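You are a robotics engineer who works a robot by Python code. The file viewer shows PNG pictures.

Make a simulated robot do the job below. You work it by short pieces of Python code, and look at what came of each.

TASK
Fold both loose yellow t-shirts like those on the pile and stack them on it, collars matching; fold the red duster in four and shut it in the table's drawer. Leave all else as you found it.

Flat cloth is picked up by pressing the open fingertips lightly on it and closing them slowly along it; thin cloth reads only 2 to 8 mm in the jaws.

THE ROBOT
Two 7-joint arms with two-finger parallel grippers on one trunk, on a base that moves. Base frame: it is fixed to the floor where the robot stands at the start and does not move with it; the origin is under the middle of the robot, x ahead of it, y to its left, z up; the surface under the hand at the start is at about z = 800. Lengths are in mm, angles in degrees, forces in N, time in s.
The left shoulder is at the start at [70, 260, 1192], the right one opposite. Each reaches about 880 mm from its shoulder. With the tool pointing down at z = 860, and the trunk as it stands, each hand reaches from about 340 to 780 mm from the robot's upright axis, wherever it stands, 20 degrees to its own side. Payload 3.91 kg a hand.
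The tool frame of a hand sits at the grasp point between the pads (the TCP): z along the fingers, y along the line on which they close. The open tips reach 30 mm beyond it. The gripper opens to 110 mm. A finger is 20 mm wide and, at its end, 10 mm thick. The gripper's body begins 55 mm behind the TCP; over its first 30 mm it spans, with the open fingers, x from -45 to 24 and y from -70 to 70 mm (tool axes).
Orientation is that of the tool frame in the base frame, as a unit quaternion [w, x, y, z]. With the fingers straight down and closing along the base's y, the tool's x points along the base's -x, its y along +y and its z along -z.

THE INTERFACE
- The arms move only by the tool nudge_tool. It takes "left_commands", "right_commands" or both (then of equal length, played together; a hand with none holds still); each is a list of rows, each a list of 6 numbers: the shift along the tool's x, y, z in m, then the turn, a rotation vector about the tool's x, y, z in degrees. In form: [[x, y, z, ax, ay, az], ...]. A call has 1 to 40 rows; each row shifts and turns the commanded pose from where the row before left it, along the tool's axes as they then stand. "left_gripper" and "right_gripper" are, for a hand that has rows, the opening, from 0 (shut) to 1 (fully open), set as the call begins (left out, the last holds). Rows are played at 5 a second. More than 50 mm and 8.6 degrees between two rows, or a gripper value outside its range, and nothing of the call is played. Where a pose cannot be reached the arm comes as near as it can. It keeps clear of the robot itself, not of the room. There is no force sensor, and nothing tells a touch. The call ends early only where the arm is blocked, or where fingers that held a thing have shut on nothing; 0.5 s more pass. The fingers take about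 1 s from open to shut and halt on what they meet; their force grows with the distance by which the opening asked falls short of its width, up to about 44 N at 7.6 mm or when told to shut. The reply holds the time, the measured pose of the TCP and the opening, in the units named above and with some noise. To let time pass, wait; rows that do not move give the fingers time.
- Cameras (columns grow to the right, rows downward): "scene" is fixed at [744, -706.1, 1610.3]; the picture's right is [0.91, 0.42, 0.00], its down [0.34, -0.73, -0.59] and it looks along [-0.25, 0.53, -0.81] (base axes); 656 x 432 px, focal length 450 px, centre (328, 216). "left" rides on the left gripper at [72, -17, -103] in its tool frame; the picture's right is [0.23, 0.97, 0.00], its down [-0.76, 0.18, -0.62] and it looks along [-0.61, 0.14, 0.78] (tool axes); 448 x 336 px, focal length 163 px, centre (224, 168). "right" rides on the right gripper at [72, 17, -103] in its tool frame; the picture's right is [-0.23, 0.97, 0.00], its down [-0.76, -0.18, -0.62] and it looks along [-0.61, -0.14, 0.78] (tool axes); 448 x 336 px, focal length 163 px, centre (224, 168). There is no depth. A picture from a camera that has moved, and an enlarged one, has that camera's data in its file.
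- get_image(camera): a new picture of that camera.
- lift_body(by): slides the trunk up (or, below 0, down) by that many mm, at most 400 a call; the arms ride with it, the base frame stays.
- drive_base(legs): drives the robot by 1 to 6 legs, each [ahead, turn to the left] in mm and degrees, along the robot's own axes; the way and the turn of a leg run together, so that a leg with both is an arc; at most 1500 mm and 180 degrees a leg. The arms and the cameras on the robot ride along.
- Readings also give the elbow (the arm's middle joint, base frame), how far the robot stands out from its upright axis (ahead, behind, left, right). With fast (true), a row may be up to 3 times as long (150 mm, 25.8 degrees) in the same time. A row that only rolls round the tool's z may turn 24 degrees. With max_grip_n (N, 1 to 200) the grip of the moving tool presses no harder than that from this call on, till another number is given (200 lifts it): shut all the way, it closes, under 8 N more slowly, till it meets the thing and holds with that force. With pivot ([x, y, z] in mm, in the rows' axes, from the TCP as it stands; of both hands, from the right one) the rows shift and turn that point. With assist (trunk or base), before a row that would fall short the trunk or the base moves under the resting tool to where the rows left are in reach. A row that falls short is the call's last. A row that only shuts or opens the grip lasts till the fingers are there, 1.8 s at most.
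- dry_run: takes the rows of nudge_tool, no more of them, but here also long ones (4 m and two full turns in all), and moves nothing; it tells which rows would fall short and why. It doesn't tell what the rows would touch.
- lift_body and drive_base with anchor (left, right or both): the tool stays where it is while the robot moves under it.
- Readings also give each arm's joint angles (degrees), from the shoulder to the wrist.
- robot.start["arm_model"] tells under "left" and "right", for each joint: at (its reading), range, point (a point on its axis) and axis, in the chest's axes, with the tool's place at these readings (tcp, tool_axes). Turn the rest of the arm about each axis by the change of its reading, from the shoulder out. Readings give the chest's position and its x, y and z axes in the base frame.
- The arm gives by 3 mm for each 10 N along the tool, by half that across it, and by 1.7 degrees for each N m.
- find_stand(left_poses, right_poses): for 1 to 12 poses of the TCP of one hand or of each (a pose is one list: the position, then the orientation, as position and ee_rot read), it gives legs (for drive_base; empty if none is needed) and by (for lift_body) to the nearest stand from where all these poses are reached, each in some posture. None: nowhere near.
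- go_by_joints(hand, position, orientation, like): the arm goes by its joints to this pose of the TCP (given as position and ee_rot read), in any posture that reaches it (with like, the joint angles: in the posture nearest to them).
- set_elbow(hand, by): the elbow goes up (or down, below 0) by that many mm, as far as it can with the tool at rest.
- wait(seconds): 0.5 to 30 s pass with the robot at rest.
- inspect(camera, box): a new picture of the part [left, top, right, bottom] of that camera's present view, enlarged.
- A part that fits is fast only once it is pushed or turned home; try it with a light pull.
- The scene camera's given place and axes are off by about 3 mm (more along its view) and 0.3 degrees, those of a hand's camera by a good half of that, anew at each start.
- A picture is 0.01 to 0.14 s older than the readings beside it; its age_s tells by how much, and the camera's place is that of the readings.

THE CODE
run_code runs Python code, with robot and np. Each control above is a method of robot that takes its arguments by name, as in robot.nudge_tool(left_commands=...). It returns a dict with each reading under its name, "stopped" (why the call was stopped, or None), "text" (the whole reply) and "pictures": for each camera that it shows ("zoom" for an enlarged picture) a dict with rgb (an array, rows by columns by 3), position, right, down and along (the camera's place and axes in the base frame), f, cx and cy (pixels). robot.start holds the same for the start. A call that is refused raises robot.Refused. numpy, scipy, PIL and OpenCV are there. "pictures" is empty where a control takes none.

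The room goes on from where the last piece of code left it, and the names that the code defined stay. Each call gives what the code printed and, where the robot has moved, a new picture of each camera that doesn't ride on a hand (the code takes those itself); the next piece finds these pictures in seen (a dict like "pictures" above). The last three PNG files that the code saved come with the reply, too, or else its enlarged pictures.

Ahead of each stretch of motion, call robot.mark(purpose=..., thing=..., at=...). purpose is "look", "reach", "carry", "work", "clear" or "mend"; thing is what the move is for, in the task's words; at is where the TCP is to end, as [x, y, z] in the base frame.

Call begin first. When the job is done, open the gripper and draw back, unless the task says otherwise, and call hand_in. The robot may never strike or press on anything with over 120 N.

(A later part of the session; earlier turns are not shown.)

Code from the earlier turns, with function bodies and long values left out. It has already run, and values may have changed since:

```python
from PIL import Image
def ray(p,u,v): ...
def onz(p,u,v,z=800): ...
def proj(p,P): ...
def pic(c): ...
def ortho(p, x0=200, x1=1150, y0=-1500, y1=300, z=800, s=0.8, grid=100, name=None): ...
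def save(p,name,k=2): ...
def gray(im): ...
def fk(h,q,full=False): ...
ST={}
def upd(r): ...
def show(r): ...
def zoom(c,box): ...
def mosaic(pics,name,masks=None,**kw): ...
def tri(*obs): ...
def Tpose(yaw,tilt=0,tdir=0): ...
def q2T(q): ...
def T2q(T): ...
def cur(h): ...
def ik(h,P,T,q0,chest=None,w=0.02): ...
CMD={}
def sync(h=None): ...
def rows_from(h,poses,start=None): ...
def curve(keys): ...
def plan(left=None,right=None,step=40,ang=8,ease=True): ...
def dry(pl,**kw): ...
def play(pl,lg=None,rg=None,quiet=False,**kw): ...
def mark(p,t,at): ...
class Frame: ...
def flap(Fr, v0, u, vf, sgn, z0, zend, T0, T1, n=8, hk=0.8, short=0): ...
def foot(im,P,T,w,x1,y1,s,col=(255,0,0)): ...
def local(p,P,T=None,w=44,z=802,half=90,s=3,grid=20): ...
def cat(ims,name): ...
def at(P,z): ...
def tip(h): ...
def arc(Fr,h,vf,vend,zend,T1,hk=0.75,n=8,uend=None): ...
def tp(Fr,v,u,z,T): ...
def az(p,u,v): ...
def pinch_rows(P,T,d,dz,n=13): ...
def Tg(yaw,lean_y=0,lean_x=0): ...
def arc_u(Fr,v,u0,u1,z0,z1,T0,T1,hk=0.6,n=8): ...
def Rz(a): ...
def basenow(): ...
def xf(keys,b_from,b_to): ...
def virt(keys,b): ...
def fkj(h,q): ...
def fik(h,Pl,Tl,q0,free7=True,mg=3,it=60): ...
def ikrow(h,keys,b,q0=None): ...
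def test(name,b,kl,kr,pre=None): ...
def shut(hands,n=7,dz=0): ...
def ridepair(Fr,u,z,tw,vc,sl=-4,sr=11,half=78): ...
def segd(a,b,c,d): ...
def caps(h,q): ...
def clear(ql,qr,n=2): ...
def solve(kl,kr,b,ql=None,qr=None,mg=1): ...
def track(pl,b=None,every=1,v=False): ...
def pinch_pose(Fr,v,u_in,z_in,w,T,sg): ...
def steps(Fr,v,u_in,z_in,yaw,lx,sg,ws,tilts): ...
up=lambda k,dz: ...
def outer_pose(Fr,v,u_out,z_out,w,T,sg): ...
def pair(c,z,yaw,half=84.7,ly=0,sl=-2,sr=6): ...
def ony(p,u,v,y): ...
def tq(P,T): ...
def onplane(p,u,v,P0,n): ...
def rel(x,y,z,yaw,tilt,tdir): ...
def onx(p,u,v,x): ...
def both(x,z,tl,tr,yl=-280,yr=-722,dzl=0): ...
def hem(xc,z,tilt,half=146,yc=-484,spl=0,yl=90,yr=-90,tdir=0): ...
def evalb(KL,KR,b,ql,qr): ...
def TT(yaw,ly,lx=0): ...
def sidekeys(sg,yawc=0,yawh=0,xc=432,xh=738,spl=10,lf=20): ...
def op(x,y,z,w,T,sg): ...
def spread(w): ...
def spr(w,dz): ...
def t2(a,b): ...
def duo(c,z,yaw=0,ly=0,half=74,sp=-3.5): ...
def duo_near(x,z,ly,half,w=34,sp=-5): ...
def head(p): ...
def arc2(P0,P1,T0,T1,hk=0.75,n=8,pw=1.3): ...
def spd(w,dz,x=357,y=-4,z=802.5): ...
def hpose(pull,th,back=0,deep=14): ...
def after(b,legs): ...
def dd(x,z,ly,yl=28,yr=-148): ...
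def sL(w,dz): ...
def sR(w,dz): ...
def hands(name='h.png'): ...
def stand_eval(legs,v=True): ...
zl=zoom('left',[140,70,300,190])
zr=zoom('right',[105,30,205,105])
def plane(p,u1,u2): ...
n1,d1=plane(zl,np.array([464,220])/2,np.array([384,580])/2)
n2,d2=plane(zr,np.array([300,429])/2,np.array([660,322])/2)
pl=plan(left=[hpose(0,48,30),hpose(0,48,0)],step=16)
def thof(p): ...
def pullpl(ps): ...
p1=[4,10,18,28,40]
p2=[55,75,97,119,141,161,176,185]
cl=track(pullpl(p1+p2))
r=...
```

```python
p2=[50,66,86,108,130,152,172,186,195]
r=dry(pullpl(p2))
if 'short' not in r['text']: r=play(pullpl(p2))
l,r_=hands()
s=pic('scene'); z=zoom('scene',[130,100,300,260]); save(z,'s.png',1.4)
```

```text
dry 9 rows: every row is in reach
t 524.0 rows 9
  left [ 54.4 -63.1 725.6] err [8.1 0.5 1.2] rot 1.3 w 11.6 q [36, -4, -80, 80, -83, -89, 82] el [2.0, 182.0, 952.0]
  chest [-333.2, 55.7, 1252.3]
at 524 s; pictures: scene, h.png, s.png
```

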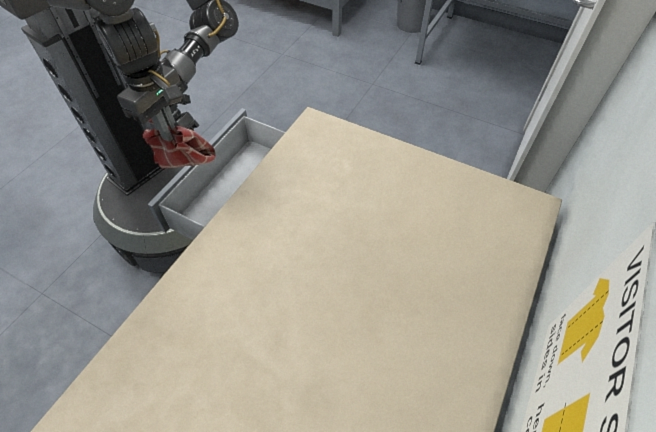

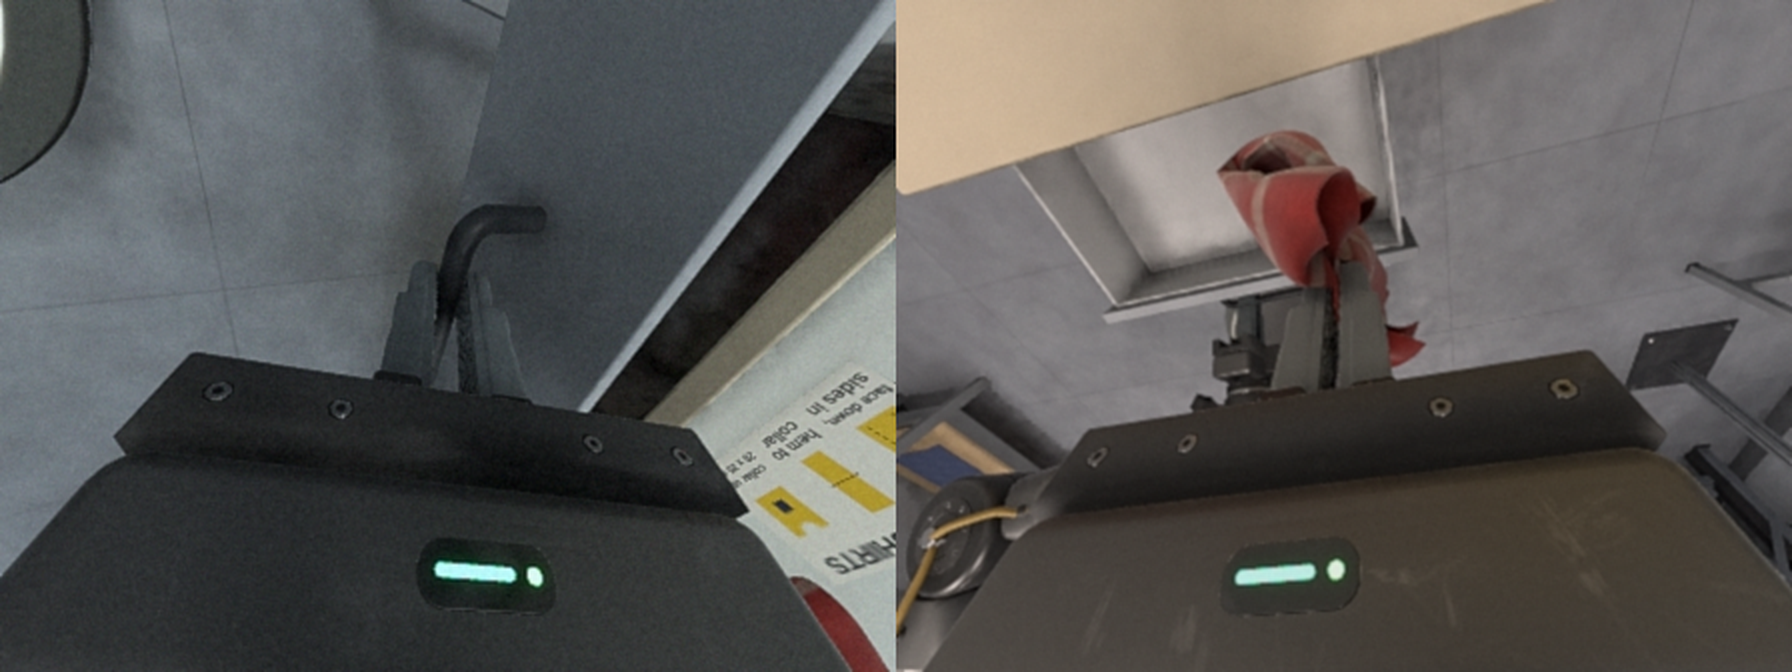

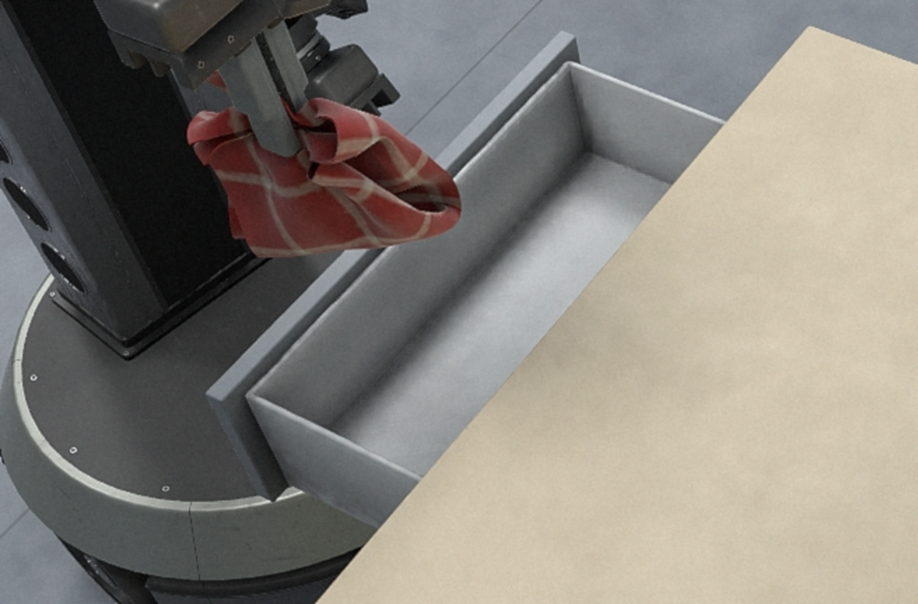

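```python
zr=zoom('right',[50,10,290,190]); save(zr,'zr.png',2.5)
```

```text
at 524 s; pictures: zr.png
```

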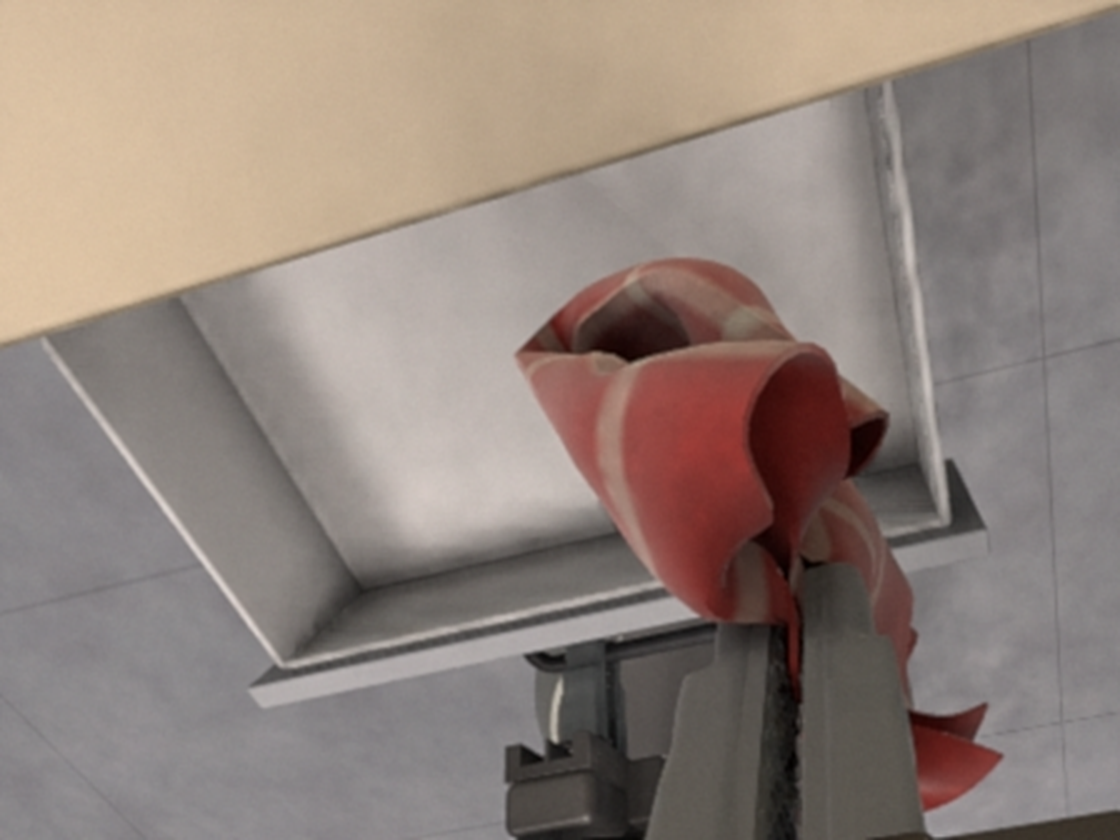

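```python
def T2(a,b): return tri((z,a[0]/1.4,a[1]/1.4),(zr,b[0]/2.5,b[1]/2.5))
print('LF bottom',T2((590,152),(361,590)))
print('LF top',T2((569,66),(288,661)))
print('RF top',T2((255,396),(938,516)))
print('panel L inner',T2((574,37),(249,688)),'outer',T2((563,32),(263,707)))
print('panel R inner',T2((219,400),(986,528)),'outer',T2((208,393),(989,550)))
for zz in (660,665,670): print(zz,onz(zr,361/2.5,590/2.5,zz),onz(zr,918/2.5,463/2.5,zz))
print('table edge',onz(zr,45/2.5,333/2.5,800),onz(zr,890/2.5,78/2.5,800))
for ps in ([205,220,235],[205,220,235,250],[210,230,250,265]):
    dry(pullpl(ps)); track(pullpl(ps),v=True)
```

```text
LF bottom (array([128. ,  78. , 665.8]), array([4.4, 4.4]))
LF top (array([129.1,  69.6, 760.4]), array([3.5, 3.5]))
RF top (array([ 102.4, -275.1,  748.9]), array([0.8, 0.8]))
panel L inner (array([127.3,  83.9, 776.9]), array([4.1, 4.1])) outer (array([113.8,  89.3, 772.7]), array([4.2, 4.2]))
panel R inner (array([  96.1, -294.9,  764.5]), array([1.2, 1.2])) outer (array([  86.2, -294. ,  765.5]), array([0.3, 0.3]))
660 [126.40302943  87.86191088 660.        ] [ 103.08273034 -273.91820628  660.        ]
665 [127.69260366  84.04004171 665.        ] [ 104.63067262 -273.73187561  665.        ]
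670 [128.9821779   80.21817255 670.        ] [ 106.17861489 -273.54554494  670.        ]
table edge [283.72275983  29.67228277 800.        ] [ 263.55536725 -284.82517505  800.        ]
dry 3 rows: every row is in reach
0 0.5 0.1 (177, 'fore', 'body') [31, -3, -74, 82, -83, -92, 77] [108, 17, -119, 93, -64, 13, -25]
1 0.3 0.1 (187, 'fore', 'body') [26, -4, -68, 83, -83, -96, 71] [108, 17, -119, 93, -64, 13, -25]
2 0.4 0.1 (198, 'fore', 'body') [22, -4, -63, 85, -83, -98, 66] [108, 17, -119, 93, -64, 13, -25]
clearance [177, 187, 198]
dry 4 rows: every row is in reach
0 0.5 0.1 (177, 'fore', 'body') [31, -3, -74, 82, -83, -92, 77] [108, 17, -119, 93, -64, 13, -25]
1 0.3 0.1 (187, 'fore', 'body') [26, -4, -68, 83, -83, -96, 71] [108, 17, -119, 93, -64, 13, -25]
2 0.4 0.1 (198, 'fore', 'body') [22, -4, -63, 85, -83, -98, 66] [108, 17, -119, 93, -64, 13, -25]
3 0.3 0.1 (208, 'fore', 'body') [18, -5, -58, 87, -83, -101, 62] [108, 17, -119, 93, -64, 13, -25]
clearance [177, 187, 198, 208]
dry 4 rows: every row is in reach
0 0.3 0.1 (180, 'fore', 'body') [30, -3, -72, 82, -83, -94, 75] [108, 17, -119, 93, -64, 13, -25]
1 0.3 0.1 (194, 'fore', 'body') [24, -4, -65, 84, -83, -98, 68] [108, 17, -119, 93, -64, 13, -25]
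2 0.4 0.1 (208, 'fore', 'body') [18, -5, -58, 86, -83, -101, 62] [108, 17, -119, 93, -64, 13, -25]
3 0.2 0.1 (217, 'fore', 'body') [14, -6, -54, 88, -83, -103, 57] [108, 17, -119, 93, -64, 13, -25]
clearance [180, 194, 208, 217]
at 524 s; pictures: scene
```

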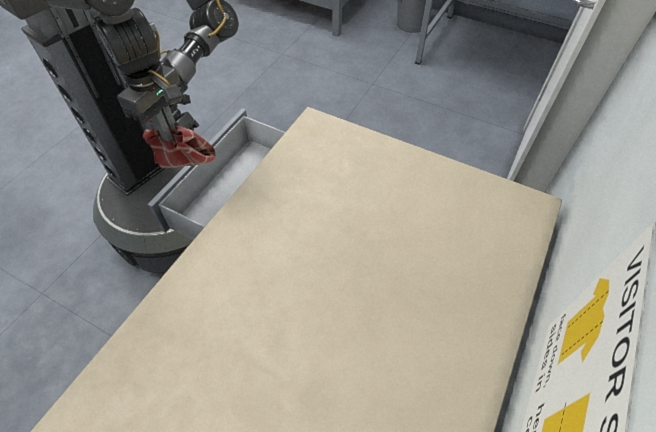

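```python
mark('work',"the table's drawer: pull open",hpose(240,thof(240))[0])
for ps in ([205,217],[229,240]):
    r=play(pullpl(ps)); e=np.linalg.norm(cur('left')[0]-CMD['left'][0])
    if r['stopped'] or e>13: break
l,r_=hands()
z=zoom('scene',[120,100,290,260]); save(z,'s.png',1.4)
```

```text
t 525.1 rows 2
  left [ 32.9 -61.6 726.3] err [7.8 0.7 1.4] rot 1.2 w 11.6 q [29, -4, -70, 82, -84, -95, 74] el [-32.0, 192.0, 929.0]
  chest [-334.1, 56.2, 1252.4]
t 526.1 rows 2
  left [ 10.9 -60.2 727.1] err [8.  0.7 1.8] rot 1.2 w 11.6 q [22, -5, -62, 85, -84, -99, 66] el [-69.0, 197.0, 910.0]
  chest [-333.4, 56.7, 1252.4]
at 526 s; pictures: scene, h.png, s.png
```

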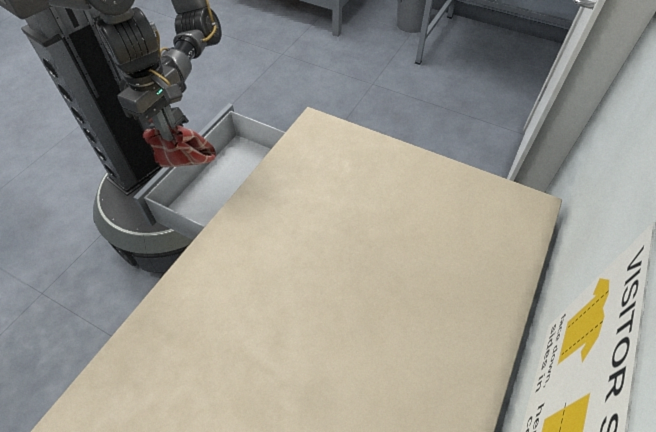

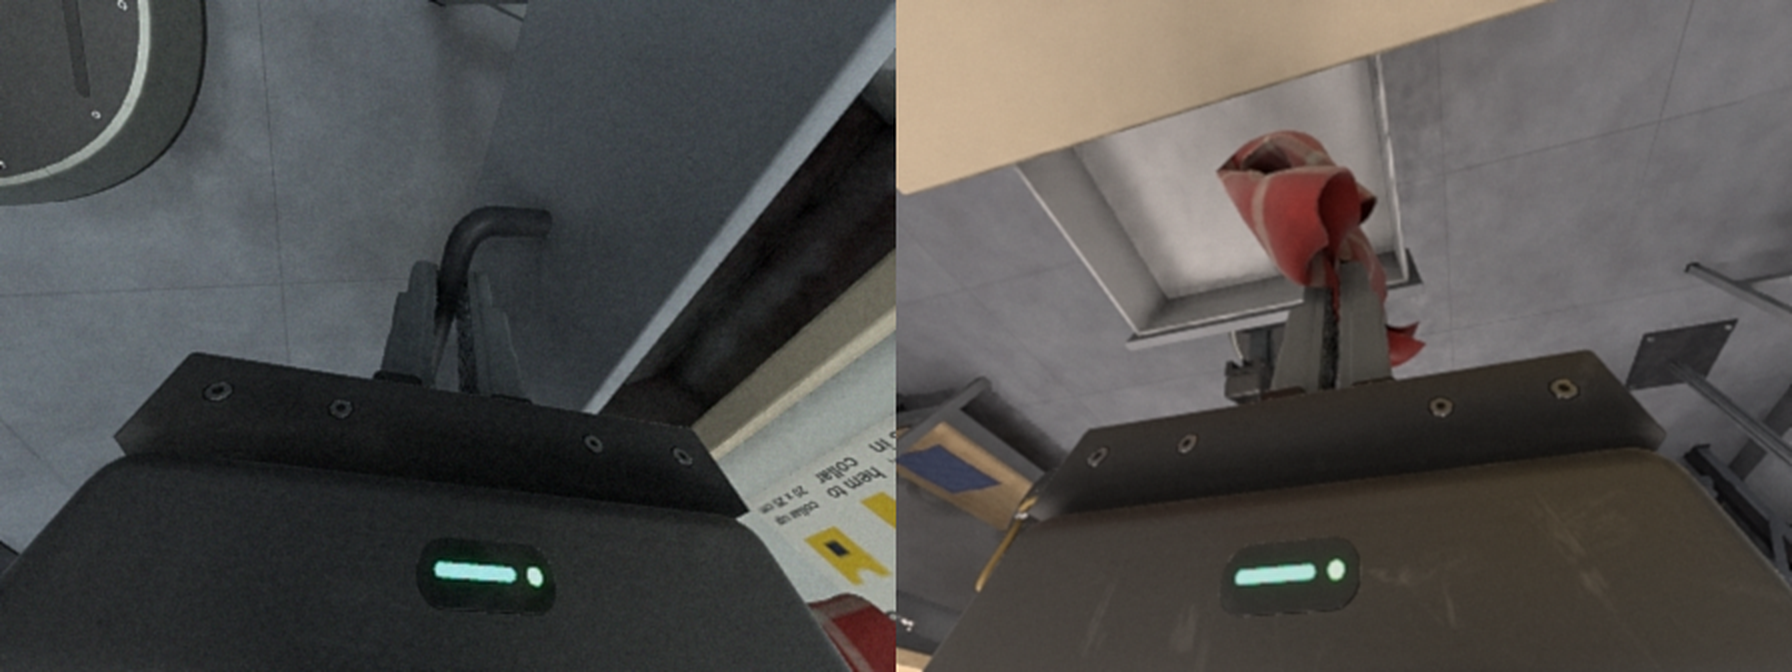

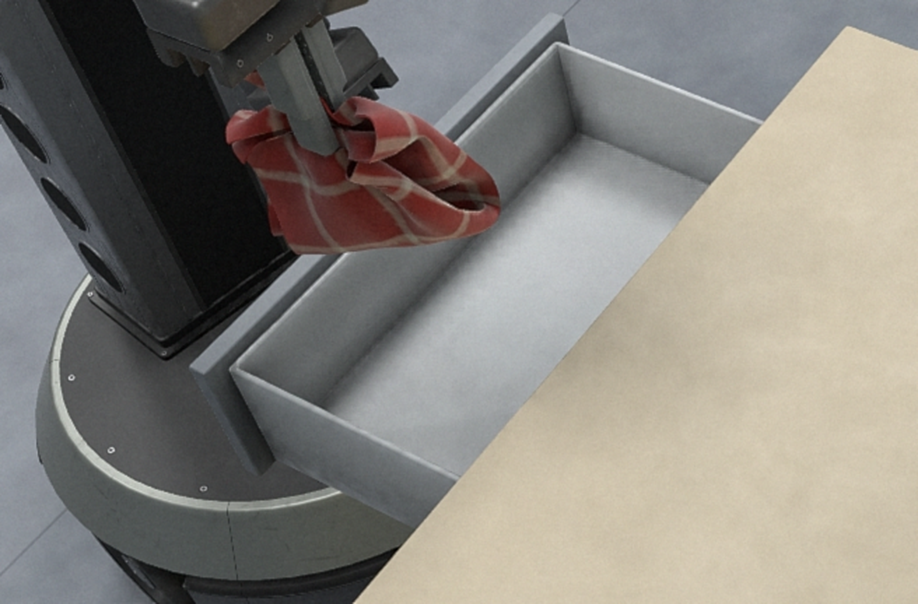

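```python
zrA=zoom('right',[50,10,290,190]); zA=z
print('far spine corner',tri((z,499/1.4,208/1.4),(r_,161,85.5)))
def PR(y,zz,ly=0,yaw=-3.5,x=152): return tq((x+(y+150)*0.061,y,zz),Tg(yaw,ly,3))
keysA=[PR(-165,945,0,x=160),PR(-95,885),PR(-66,830),PR(-62,790)]
keysB=[PR(-66,765),PR(-85,735,-4),PR(-120,706,-10),PR(-158,686,-16),PR(-180,676,-20)]
pl=plan(right=keysA+keysB,step=26); r=dry(pl); cl=track(pl)
pl=plan(right=keysA,step=28)
if 'short' not in r['text'] and cl>15:
    mark('carry','red duster',keysB[-1][0]); play(pl)
l,r_=hands()
z=zoom('scene',[120,100,290,260]); save(z,'s.png',1.4); save(zrA,'zr.png',2.5)
```

```text
far spine corner (array([ 229.5, -174.1,  886.5]), array([6.3, 6.3]))
dry 19 rows: every row is in reach
clearance [190, 169, 148, 130, 114, 99, 87, 78, 72, 70, 70, 69, 66, 62, 60, 61, 69, 82, 90]
t 529.4 rows 11
  right [156.6 -62.3 820.3] err [ 0.8 -0.4  0.3] rot 0.2 w 4.3 q [86, -7, -122, 77, -57, 0, -15] el [45.0, -236.0, 1210.0]
  chest [-333.8, 56.8, 1252.2]
at 529 s; pictures: scene, h.png, s.png, zr.png
```

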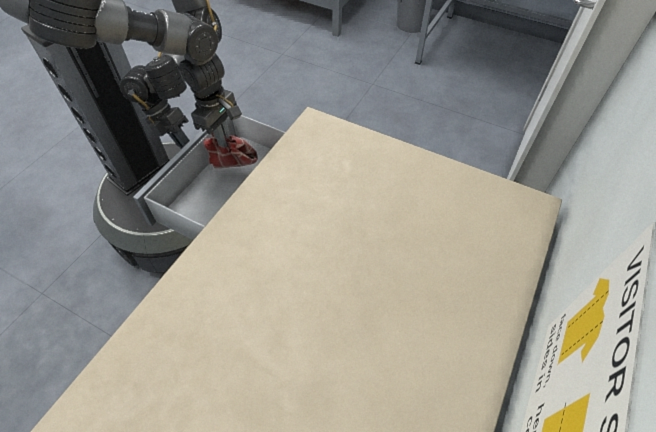

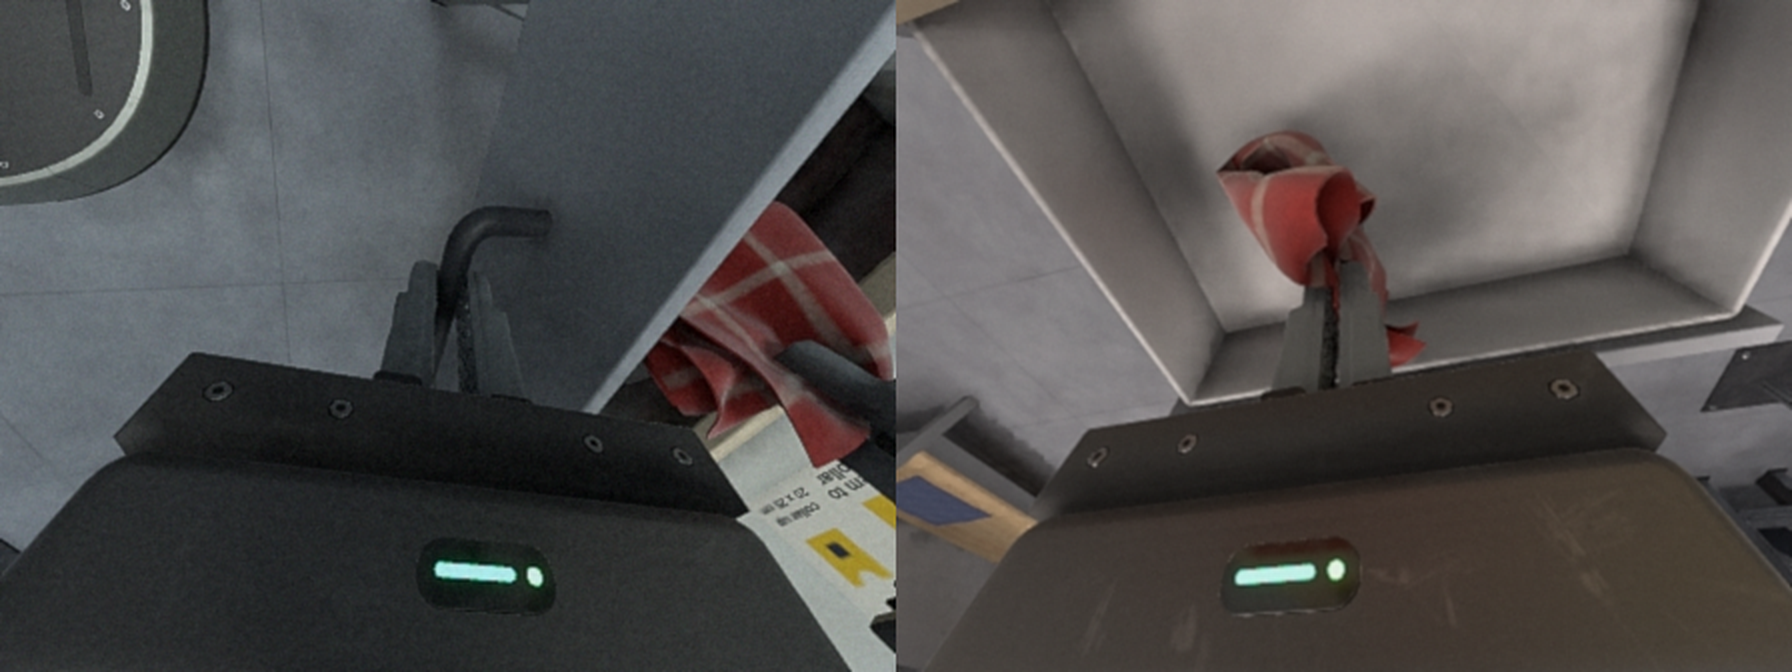

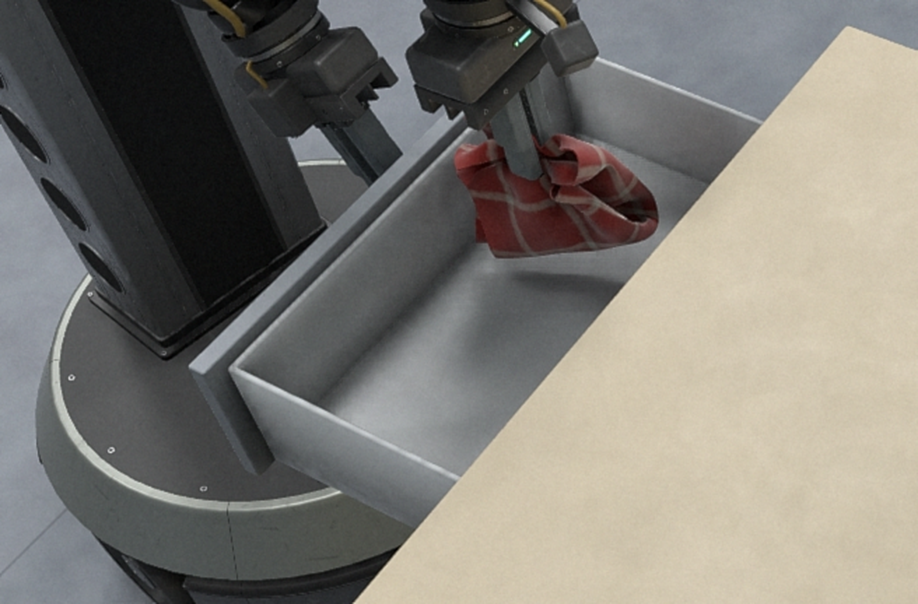

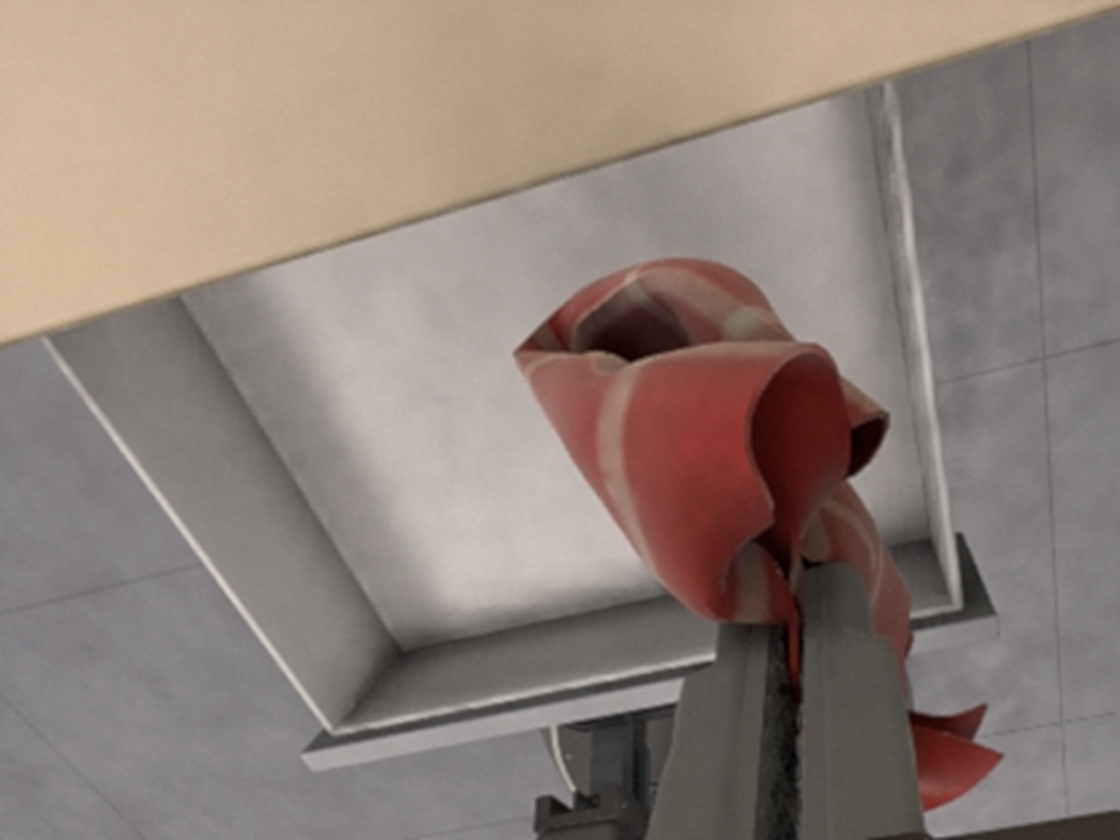

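```python
print('LF bottom',tri((zrA,403/2.5,652/2.5),(r_,(1225-896)/2,333/2)), tri((zrA,403/2.5,652/2.5),(r_,(1225-896)/2,333/2),(zA,579/1.4,133/1.4)))
print('RF bottom',tri((zrA,930/2.5,538/2.5),(r_,(1630-896)/2,254/2)))
print('RF top',tri((zrA,950/2.5,603/2.5),(r_,(1733-896)/2,311/2)),tri((zrA,950/2.5,603/2.5),(r_,(1733-896)/2,311/2),(zA,238/1.4,368/1.4)))
print('LF top',tri((zrA,337/2.5,726/2.5),(r_,(1192-896)/2,400/2)))
print('near bottom corner',tri((zA,297/1.4,253/1.4),({**z,'position':np.array(z['position'])-(tip('right')-np.array([177.5,-234.5,973.5]))},495/1.4,258/1.4)))
print('far corner',tri((z,658/1.4,212/1.4),(r_,161,85.5),(l,778/2,202/2)))
```

```text
LF bottom (array([ 84.2,  78.1, 675.1]), array([0.2, 0.2])) (array([ 77.4,  86.1, 659.4]), array([3.4, 2.3, 4.9]))
RF bottom (array([  64.5, -270.4,  678.6]), array([0.2, 0.2]))
RF top (array([  63.8, -270.5,  763.9]), array([0.2, 0.2])) (array([  61.1, -273.6,  758.5]), array([3. , 2. , 2.7]))
LF top (array([ 85.9,  73.6, 764.1]), array([0., 0.]))
near bottom corner (array([ 128.2, -248.8,  867.7]), array([1.2, 1.2]))
far corner (array([215. , -11.3, 726.2]), array([7.3, 5.5, 3. ]))
at 529 s; pictures: none, as the robot has not moved
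```

```python
keysB=[PR(-35,788,0),PR(-22,780,0),PR(-42,758,-3),PR(-82,724,-9),PR(-120,700,-15),PR(-148,688,-19)]
pl=plan(right=keysB,step=18); r=dry(pl); cl=track(pl)
if 'short' not in r['text'] and cl>15:
    mark('carry','red duster',keysB[-1][0]); play(pl)
l,r_=hands()
z=zoom('scene',[140,110,260,230]); save(z,'s.png',1.6)
```

```text
dry 13 rows: every row is in reach
clearance [69, 68, 68, 67, 67, 64, 62, 61, 60, 60, 63, 68, 72]
t 532.4 rows 13
  right [ 150.1 -157.9  717.1] err [ 0.1 -0.2  0.8] rot 0.2 w 4.3 q [72, 13, -123, 72, -34, 4, -41] el [-7.0, -360.0, 1122.0]
  chest [-334.0, 56.6, 1252.4]
at 532 s; pictures: scene, h.png, s.png
```

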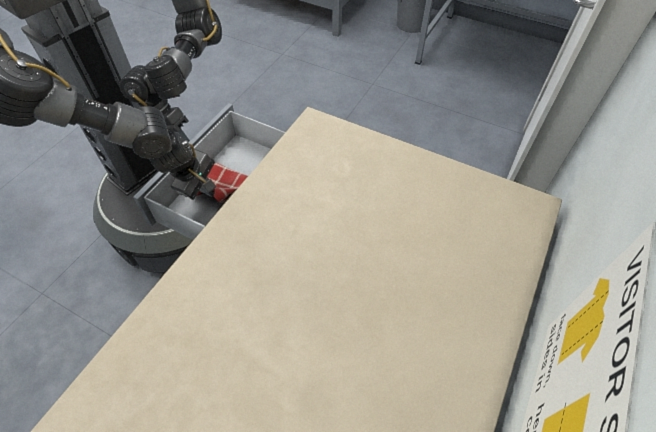

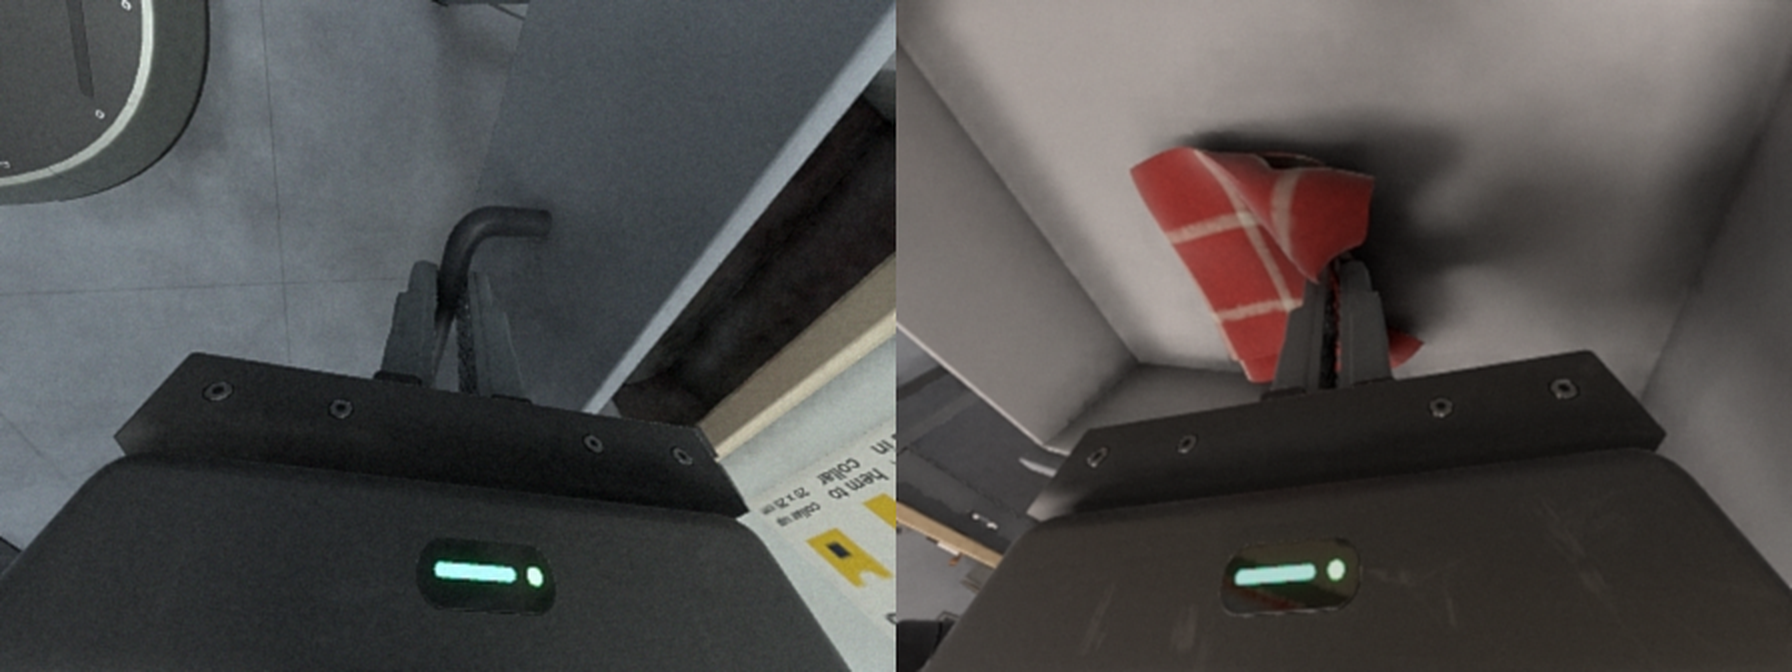

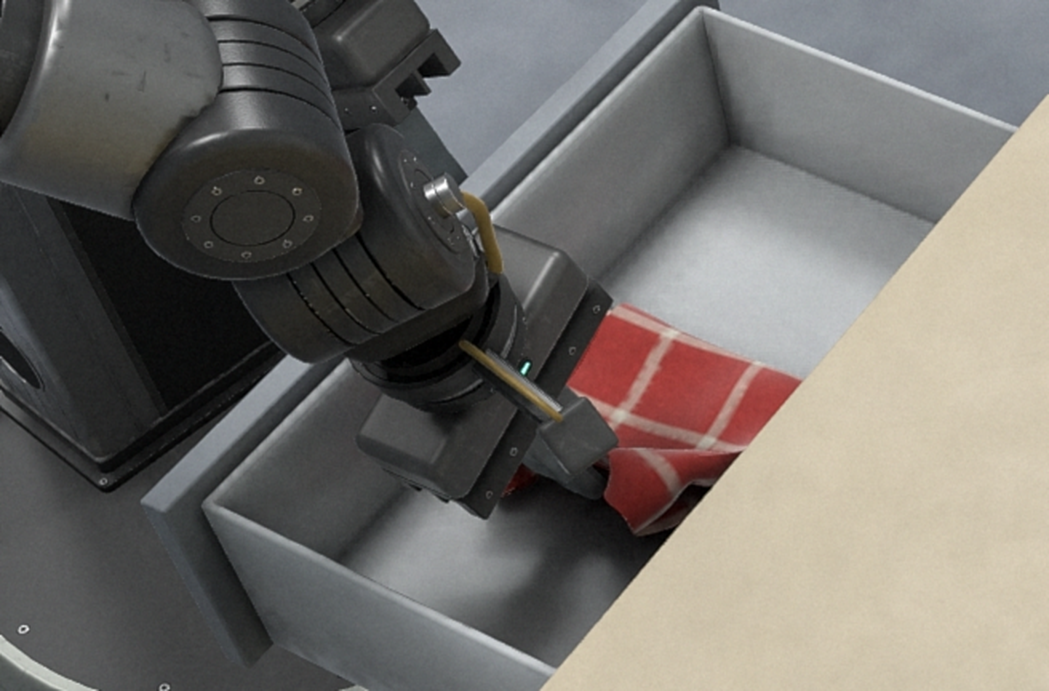

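```python
rB=r_
print('LF bottom',tri((zrA,403/2.5,652/2.5),(rB,(1140-896)/2,362/2)))
print('line', [onz(rB,(1190-896)/2,150/2,zz) for zz in (670,676,682)])
print('spine far corner',[onz(rB,(1130-896)/2,170/2,zz) for zz in (675,685)])
print('line x', tri((z,668/1.6,330/1.6),(rB,(1214-896)/2,313/2)), tri((z,757/1.6,365/1.6),(rB,(1168-896)/2,238/2)))
ortho(rB,x0=40,x1=280,y0=-280,y1=20,z=680,s=3,grid=20,name='o.png')
```

```text
LF bottom (array([ 84.4,  76.9, 676.1]), array([0.3, 0.3]))
line [array([219.58593908, -79.97573899, 670.        ]), array([219.36168069, -85.51040635, 676.        ]), array([219.13742229, -91.0450737 , 682.        ])]
spine far corner [array([219.8886775 , -40.68235572, 675.        ]), array([219.47971435, -53.06320721, 685.        ])]
line x (array([146.6, -76.3, 703.3]), array([0.7, 0.7])) (array([190. , -72. , 698.6]), array([2.2, 2.2]))
at 532 s; pictures: o.png
```

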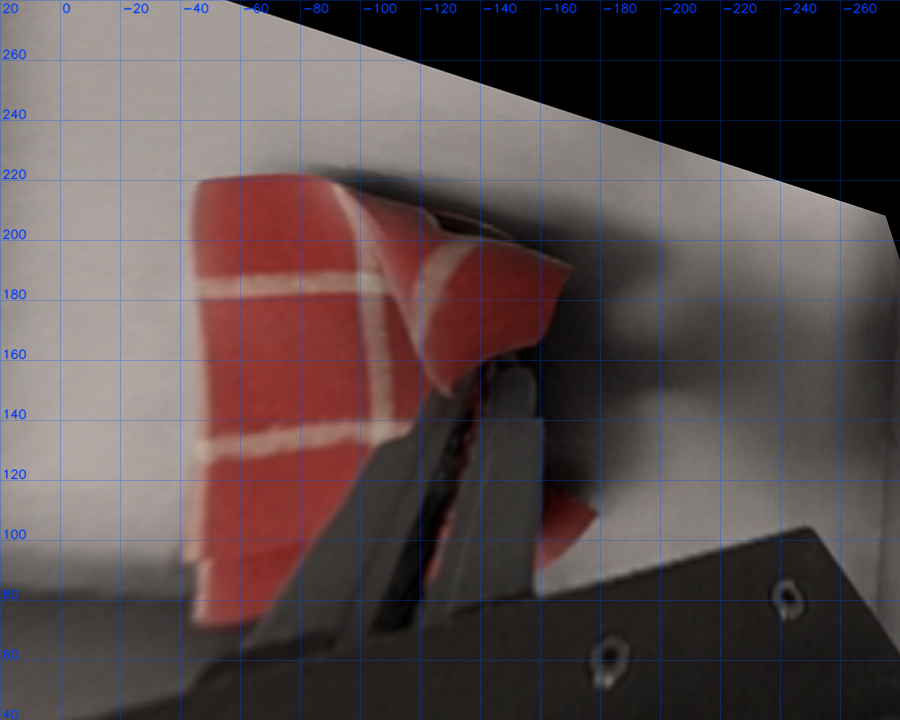

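```python
k1=PR(-156,684,-19,x=162)
pl=plan(right=[k1],step=7,ease=False); r=dry(pl)
mark('carry','red duster',k1[0]); play(pl)
k2=PR(-160,688,-17,x=162)
mark('clear','red duster',k2[0]); play({'right':[k2,k2,k2]},rg=38,max_grip_n=200)
l,r_=hands()
z=zoom('scene',[140,110,260,230]); save(z,'s.png',1.6)
```

```text
dry 2 rows: every row is in reach
t 533.2 rows 2
  right [ 159.5 -166.5  713. ] err [-0.1 -0.8  0.7] rot 0.2 w 4.3 q [72, 13, -123, 68, -33, 6, -42] el [-6.0, -356.0, 1120.0]
  chest [-333.9, 56.8, 1252.4]
t 533.9 rows 3
  right [ 159.6 -169.3  716.7] err [ 0.2 -0.6  0.1] rot 0.2 w 38.3 q [73, 12, -123, 69, -35, 5, -41] el [-4.0, -355.0, 1125.0]
  chest [-333.9, 56.7, 1252.4]
at 534 s; pictures: scene, h.png, s.png
```

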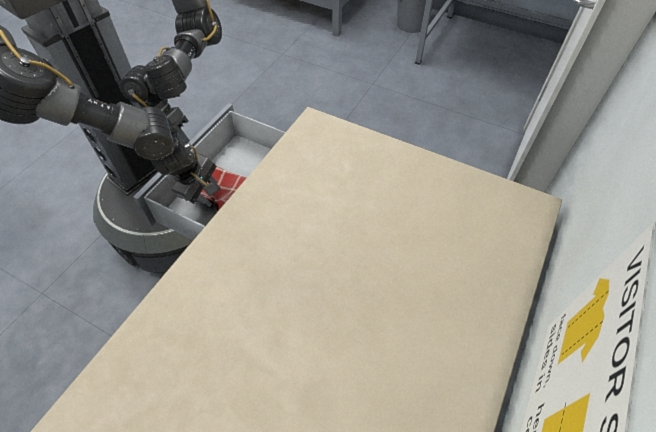

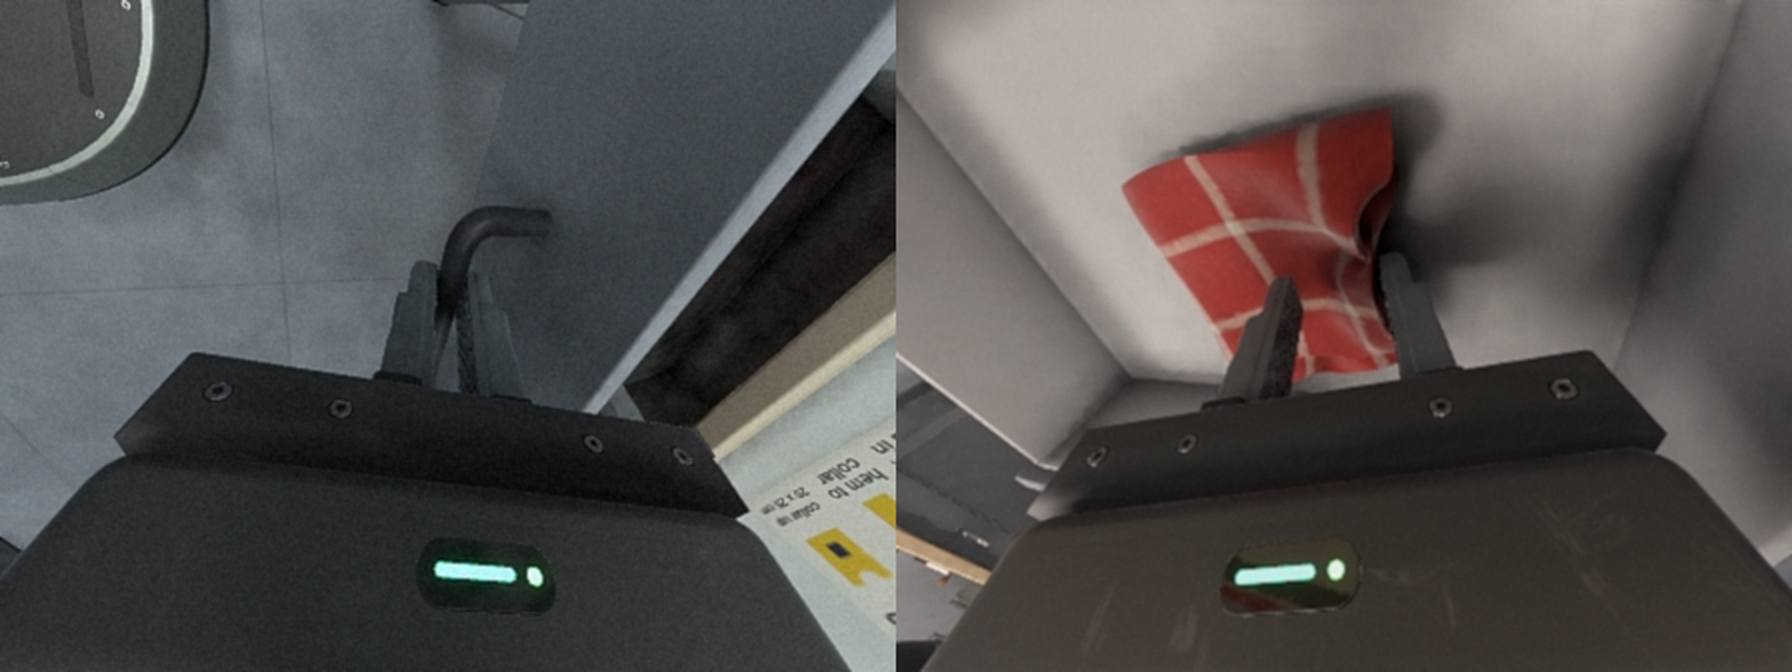

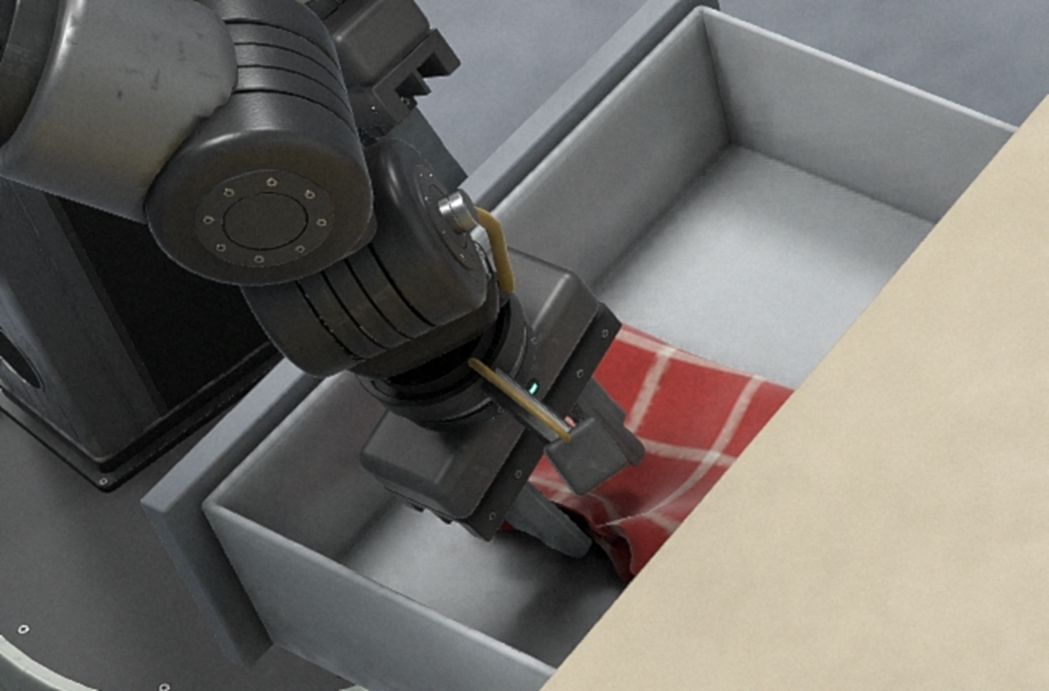

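```python
p1=plan(right=[PR(-178,691,-9,x=162),PR(-195,690,-1,x=162)],step=11,ease=False)
c0=CMD['right']; CMD['right']=p1['right'][-1]; p2=plan(right=[PR(-197,715,0,x=162),PR(-185,780,0,x=160)],step=30); CMD['right']=c0
pl={'right':p1['right']+p2['right']}
r=dry(pl); cl=track(pl)
if 'short' not in r['text'] and cl>15:
    mark('clear','red duster',pl['right'][-1][0]); play(pl)
r_=pic('right'); zr=zoom('right',[100,30,280,165]); save(zr,'zr.png',2.2)
ortho(zr,x0=40,x1=280,y0=-280,y1=20,z=686,s=3,grid=20,name='o.png')
z=zoom('scene',[170,140,260,220]); save(z,'s.png',1.5)
```

```text
dry 8 rows: every row is in reach
clearance [85, 86, 88, 88, 87, 89, 93, 96]
t 536.3 rows 8
  right [ 156.6 -185.2  811.1] err [ 0.3 -0.3  1.1] rot 0.1 w 38.3 q [84, 10, -119, 82, -58, -4, -28] el [20.0, -345.0, 1199.0]
  chest [-333.9, 56.8, 1251.5]
at 536 s; pictures: scene, zr.png, o.png, s.png
```

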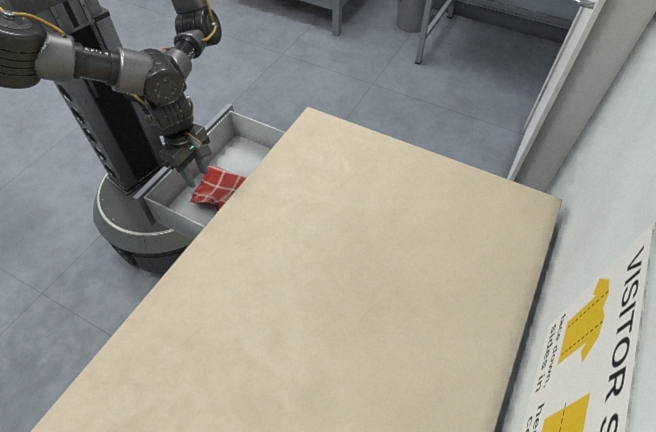

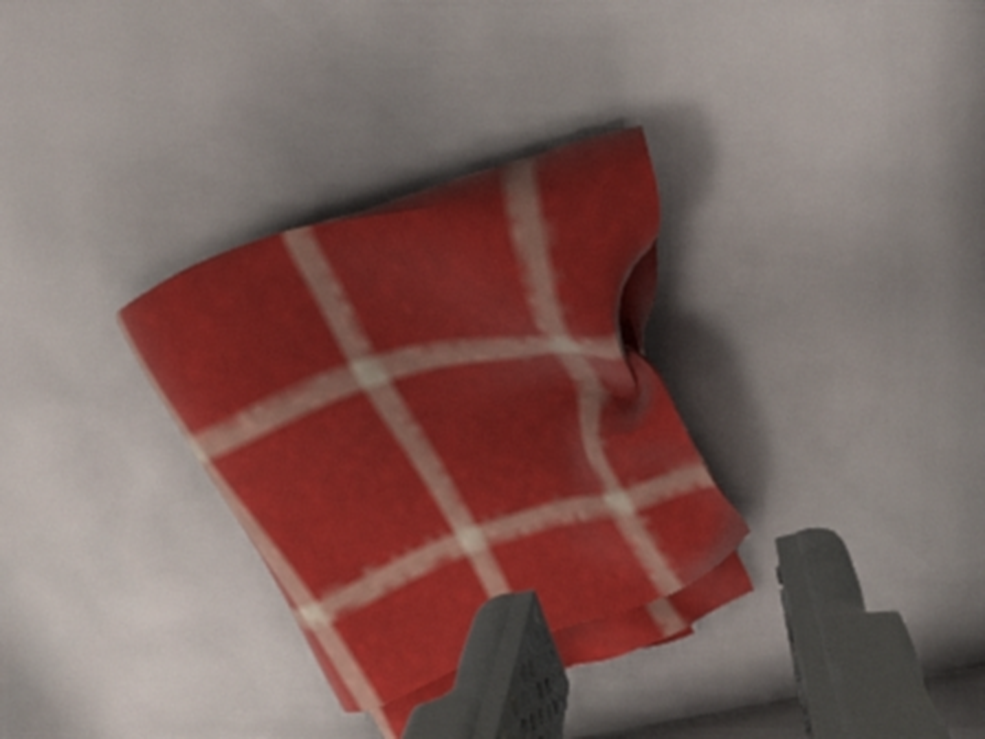

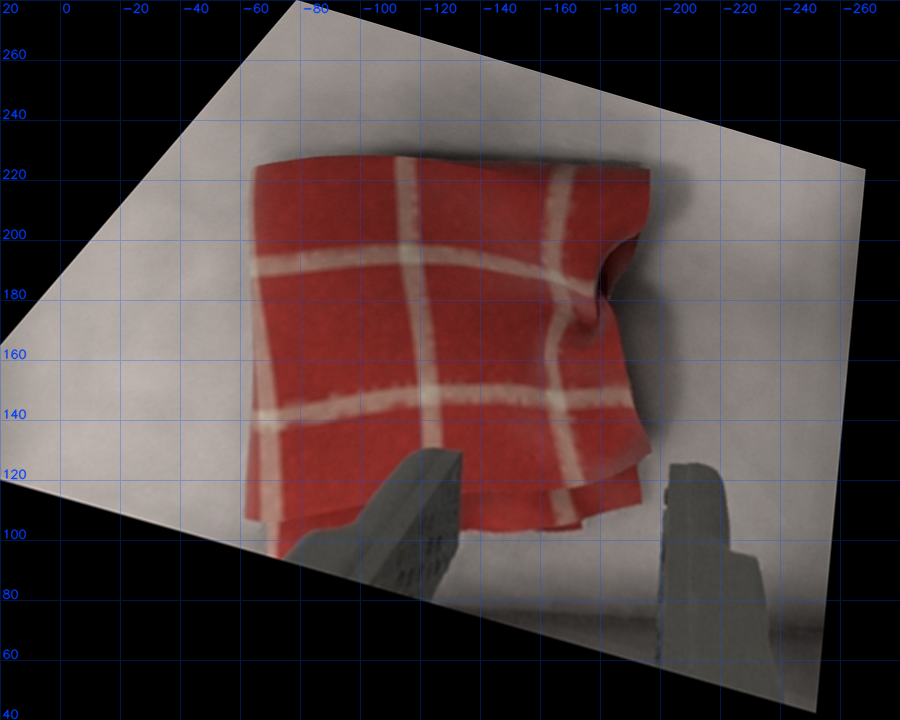

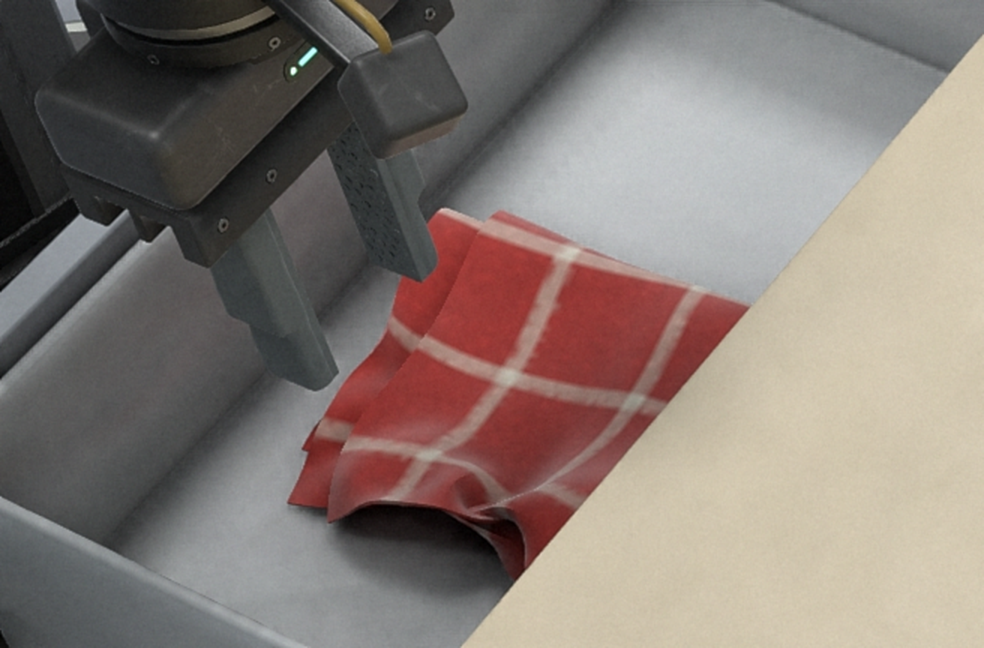

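```python
print(tri((z,397/1.5,497/1.5),(zr,703/2.2,472/2.2)))
print(tri((z,428/1.5,457/1.5),(zr,620/2.2,502/2.2)))
print(tri((z,510/1.5,377/1.5),(zr,471/2.2,541/2.2)))
print(tri((z,634/1.5,401/1.5),(zr,368/2.2,373/2.2)))
print(tri((z,328/1.5,522/1.5),(zr,748/2.2,530/2.2)))
print(tri((z,288/1.5,503/1.5),(zr,751/2.2,590/2.2)))
print(tri((z,303/1.5,449/1.5),(zr,692/2.2,631/2.2)))
z3=zoom('scene',[185,183,231,216]); im=(255*(z3['rgb']/255.)**0.55).astype('uint8'); Image.fromarray(im).resize((1050,690),Image.LANCZOS).save('s.png')
z4=zoom('right',[190,45,255,150]); im=(255*(z4['rgb']/255.)**0.6).astype('uint8'); Image.fromarray(im).resize((int(im.shape[1]*2.2),int(im.shape[0]*2.2)),Image.LANCZOS).save('zr.png')
```

```text
(array([ 148.8, -189.4,  687.4]), array([0.2, 0.2]))
(array([ 143.2, -165. ,  677.4]), array([1.4, 1.4]))
(array([ 140.2, -116.3,  664.4]), array([1.7, 1.7]))
(array([ 193.8, -117.3,  681.7]), array([2.6, 2.6]))
(array([ 121.8, -196.1,  667.2]), array([0.7, 0.7]))
(array([ 100.4, -191.7,  660.8]), array([0.2, 0.2]))
(array([  90.8, -169.7,  659.1]), array([0.3, 0.3]))
at 536 s; pictures: s.png, zr.png
```

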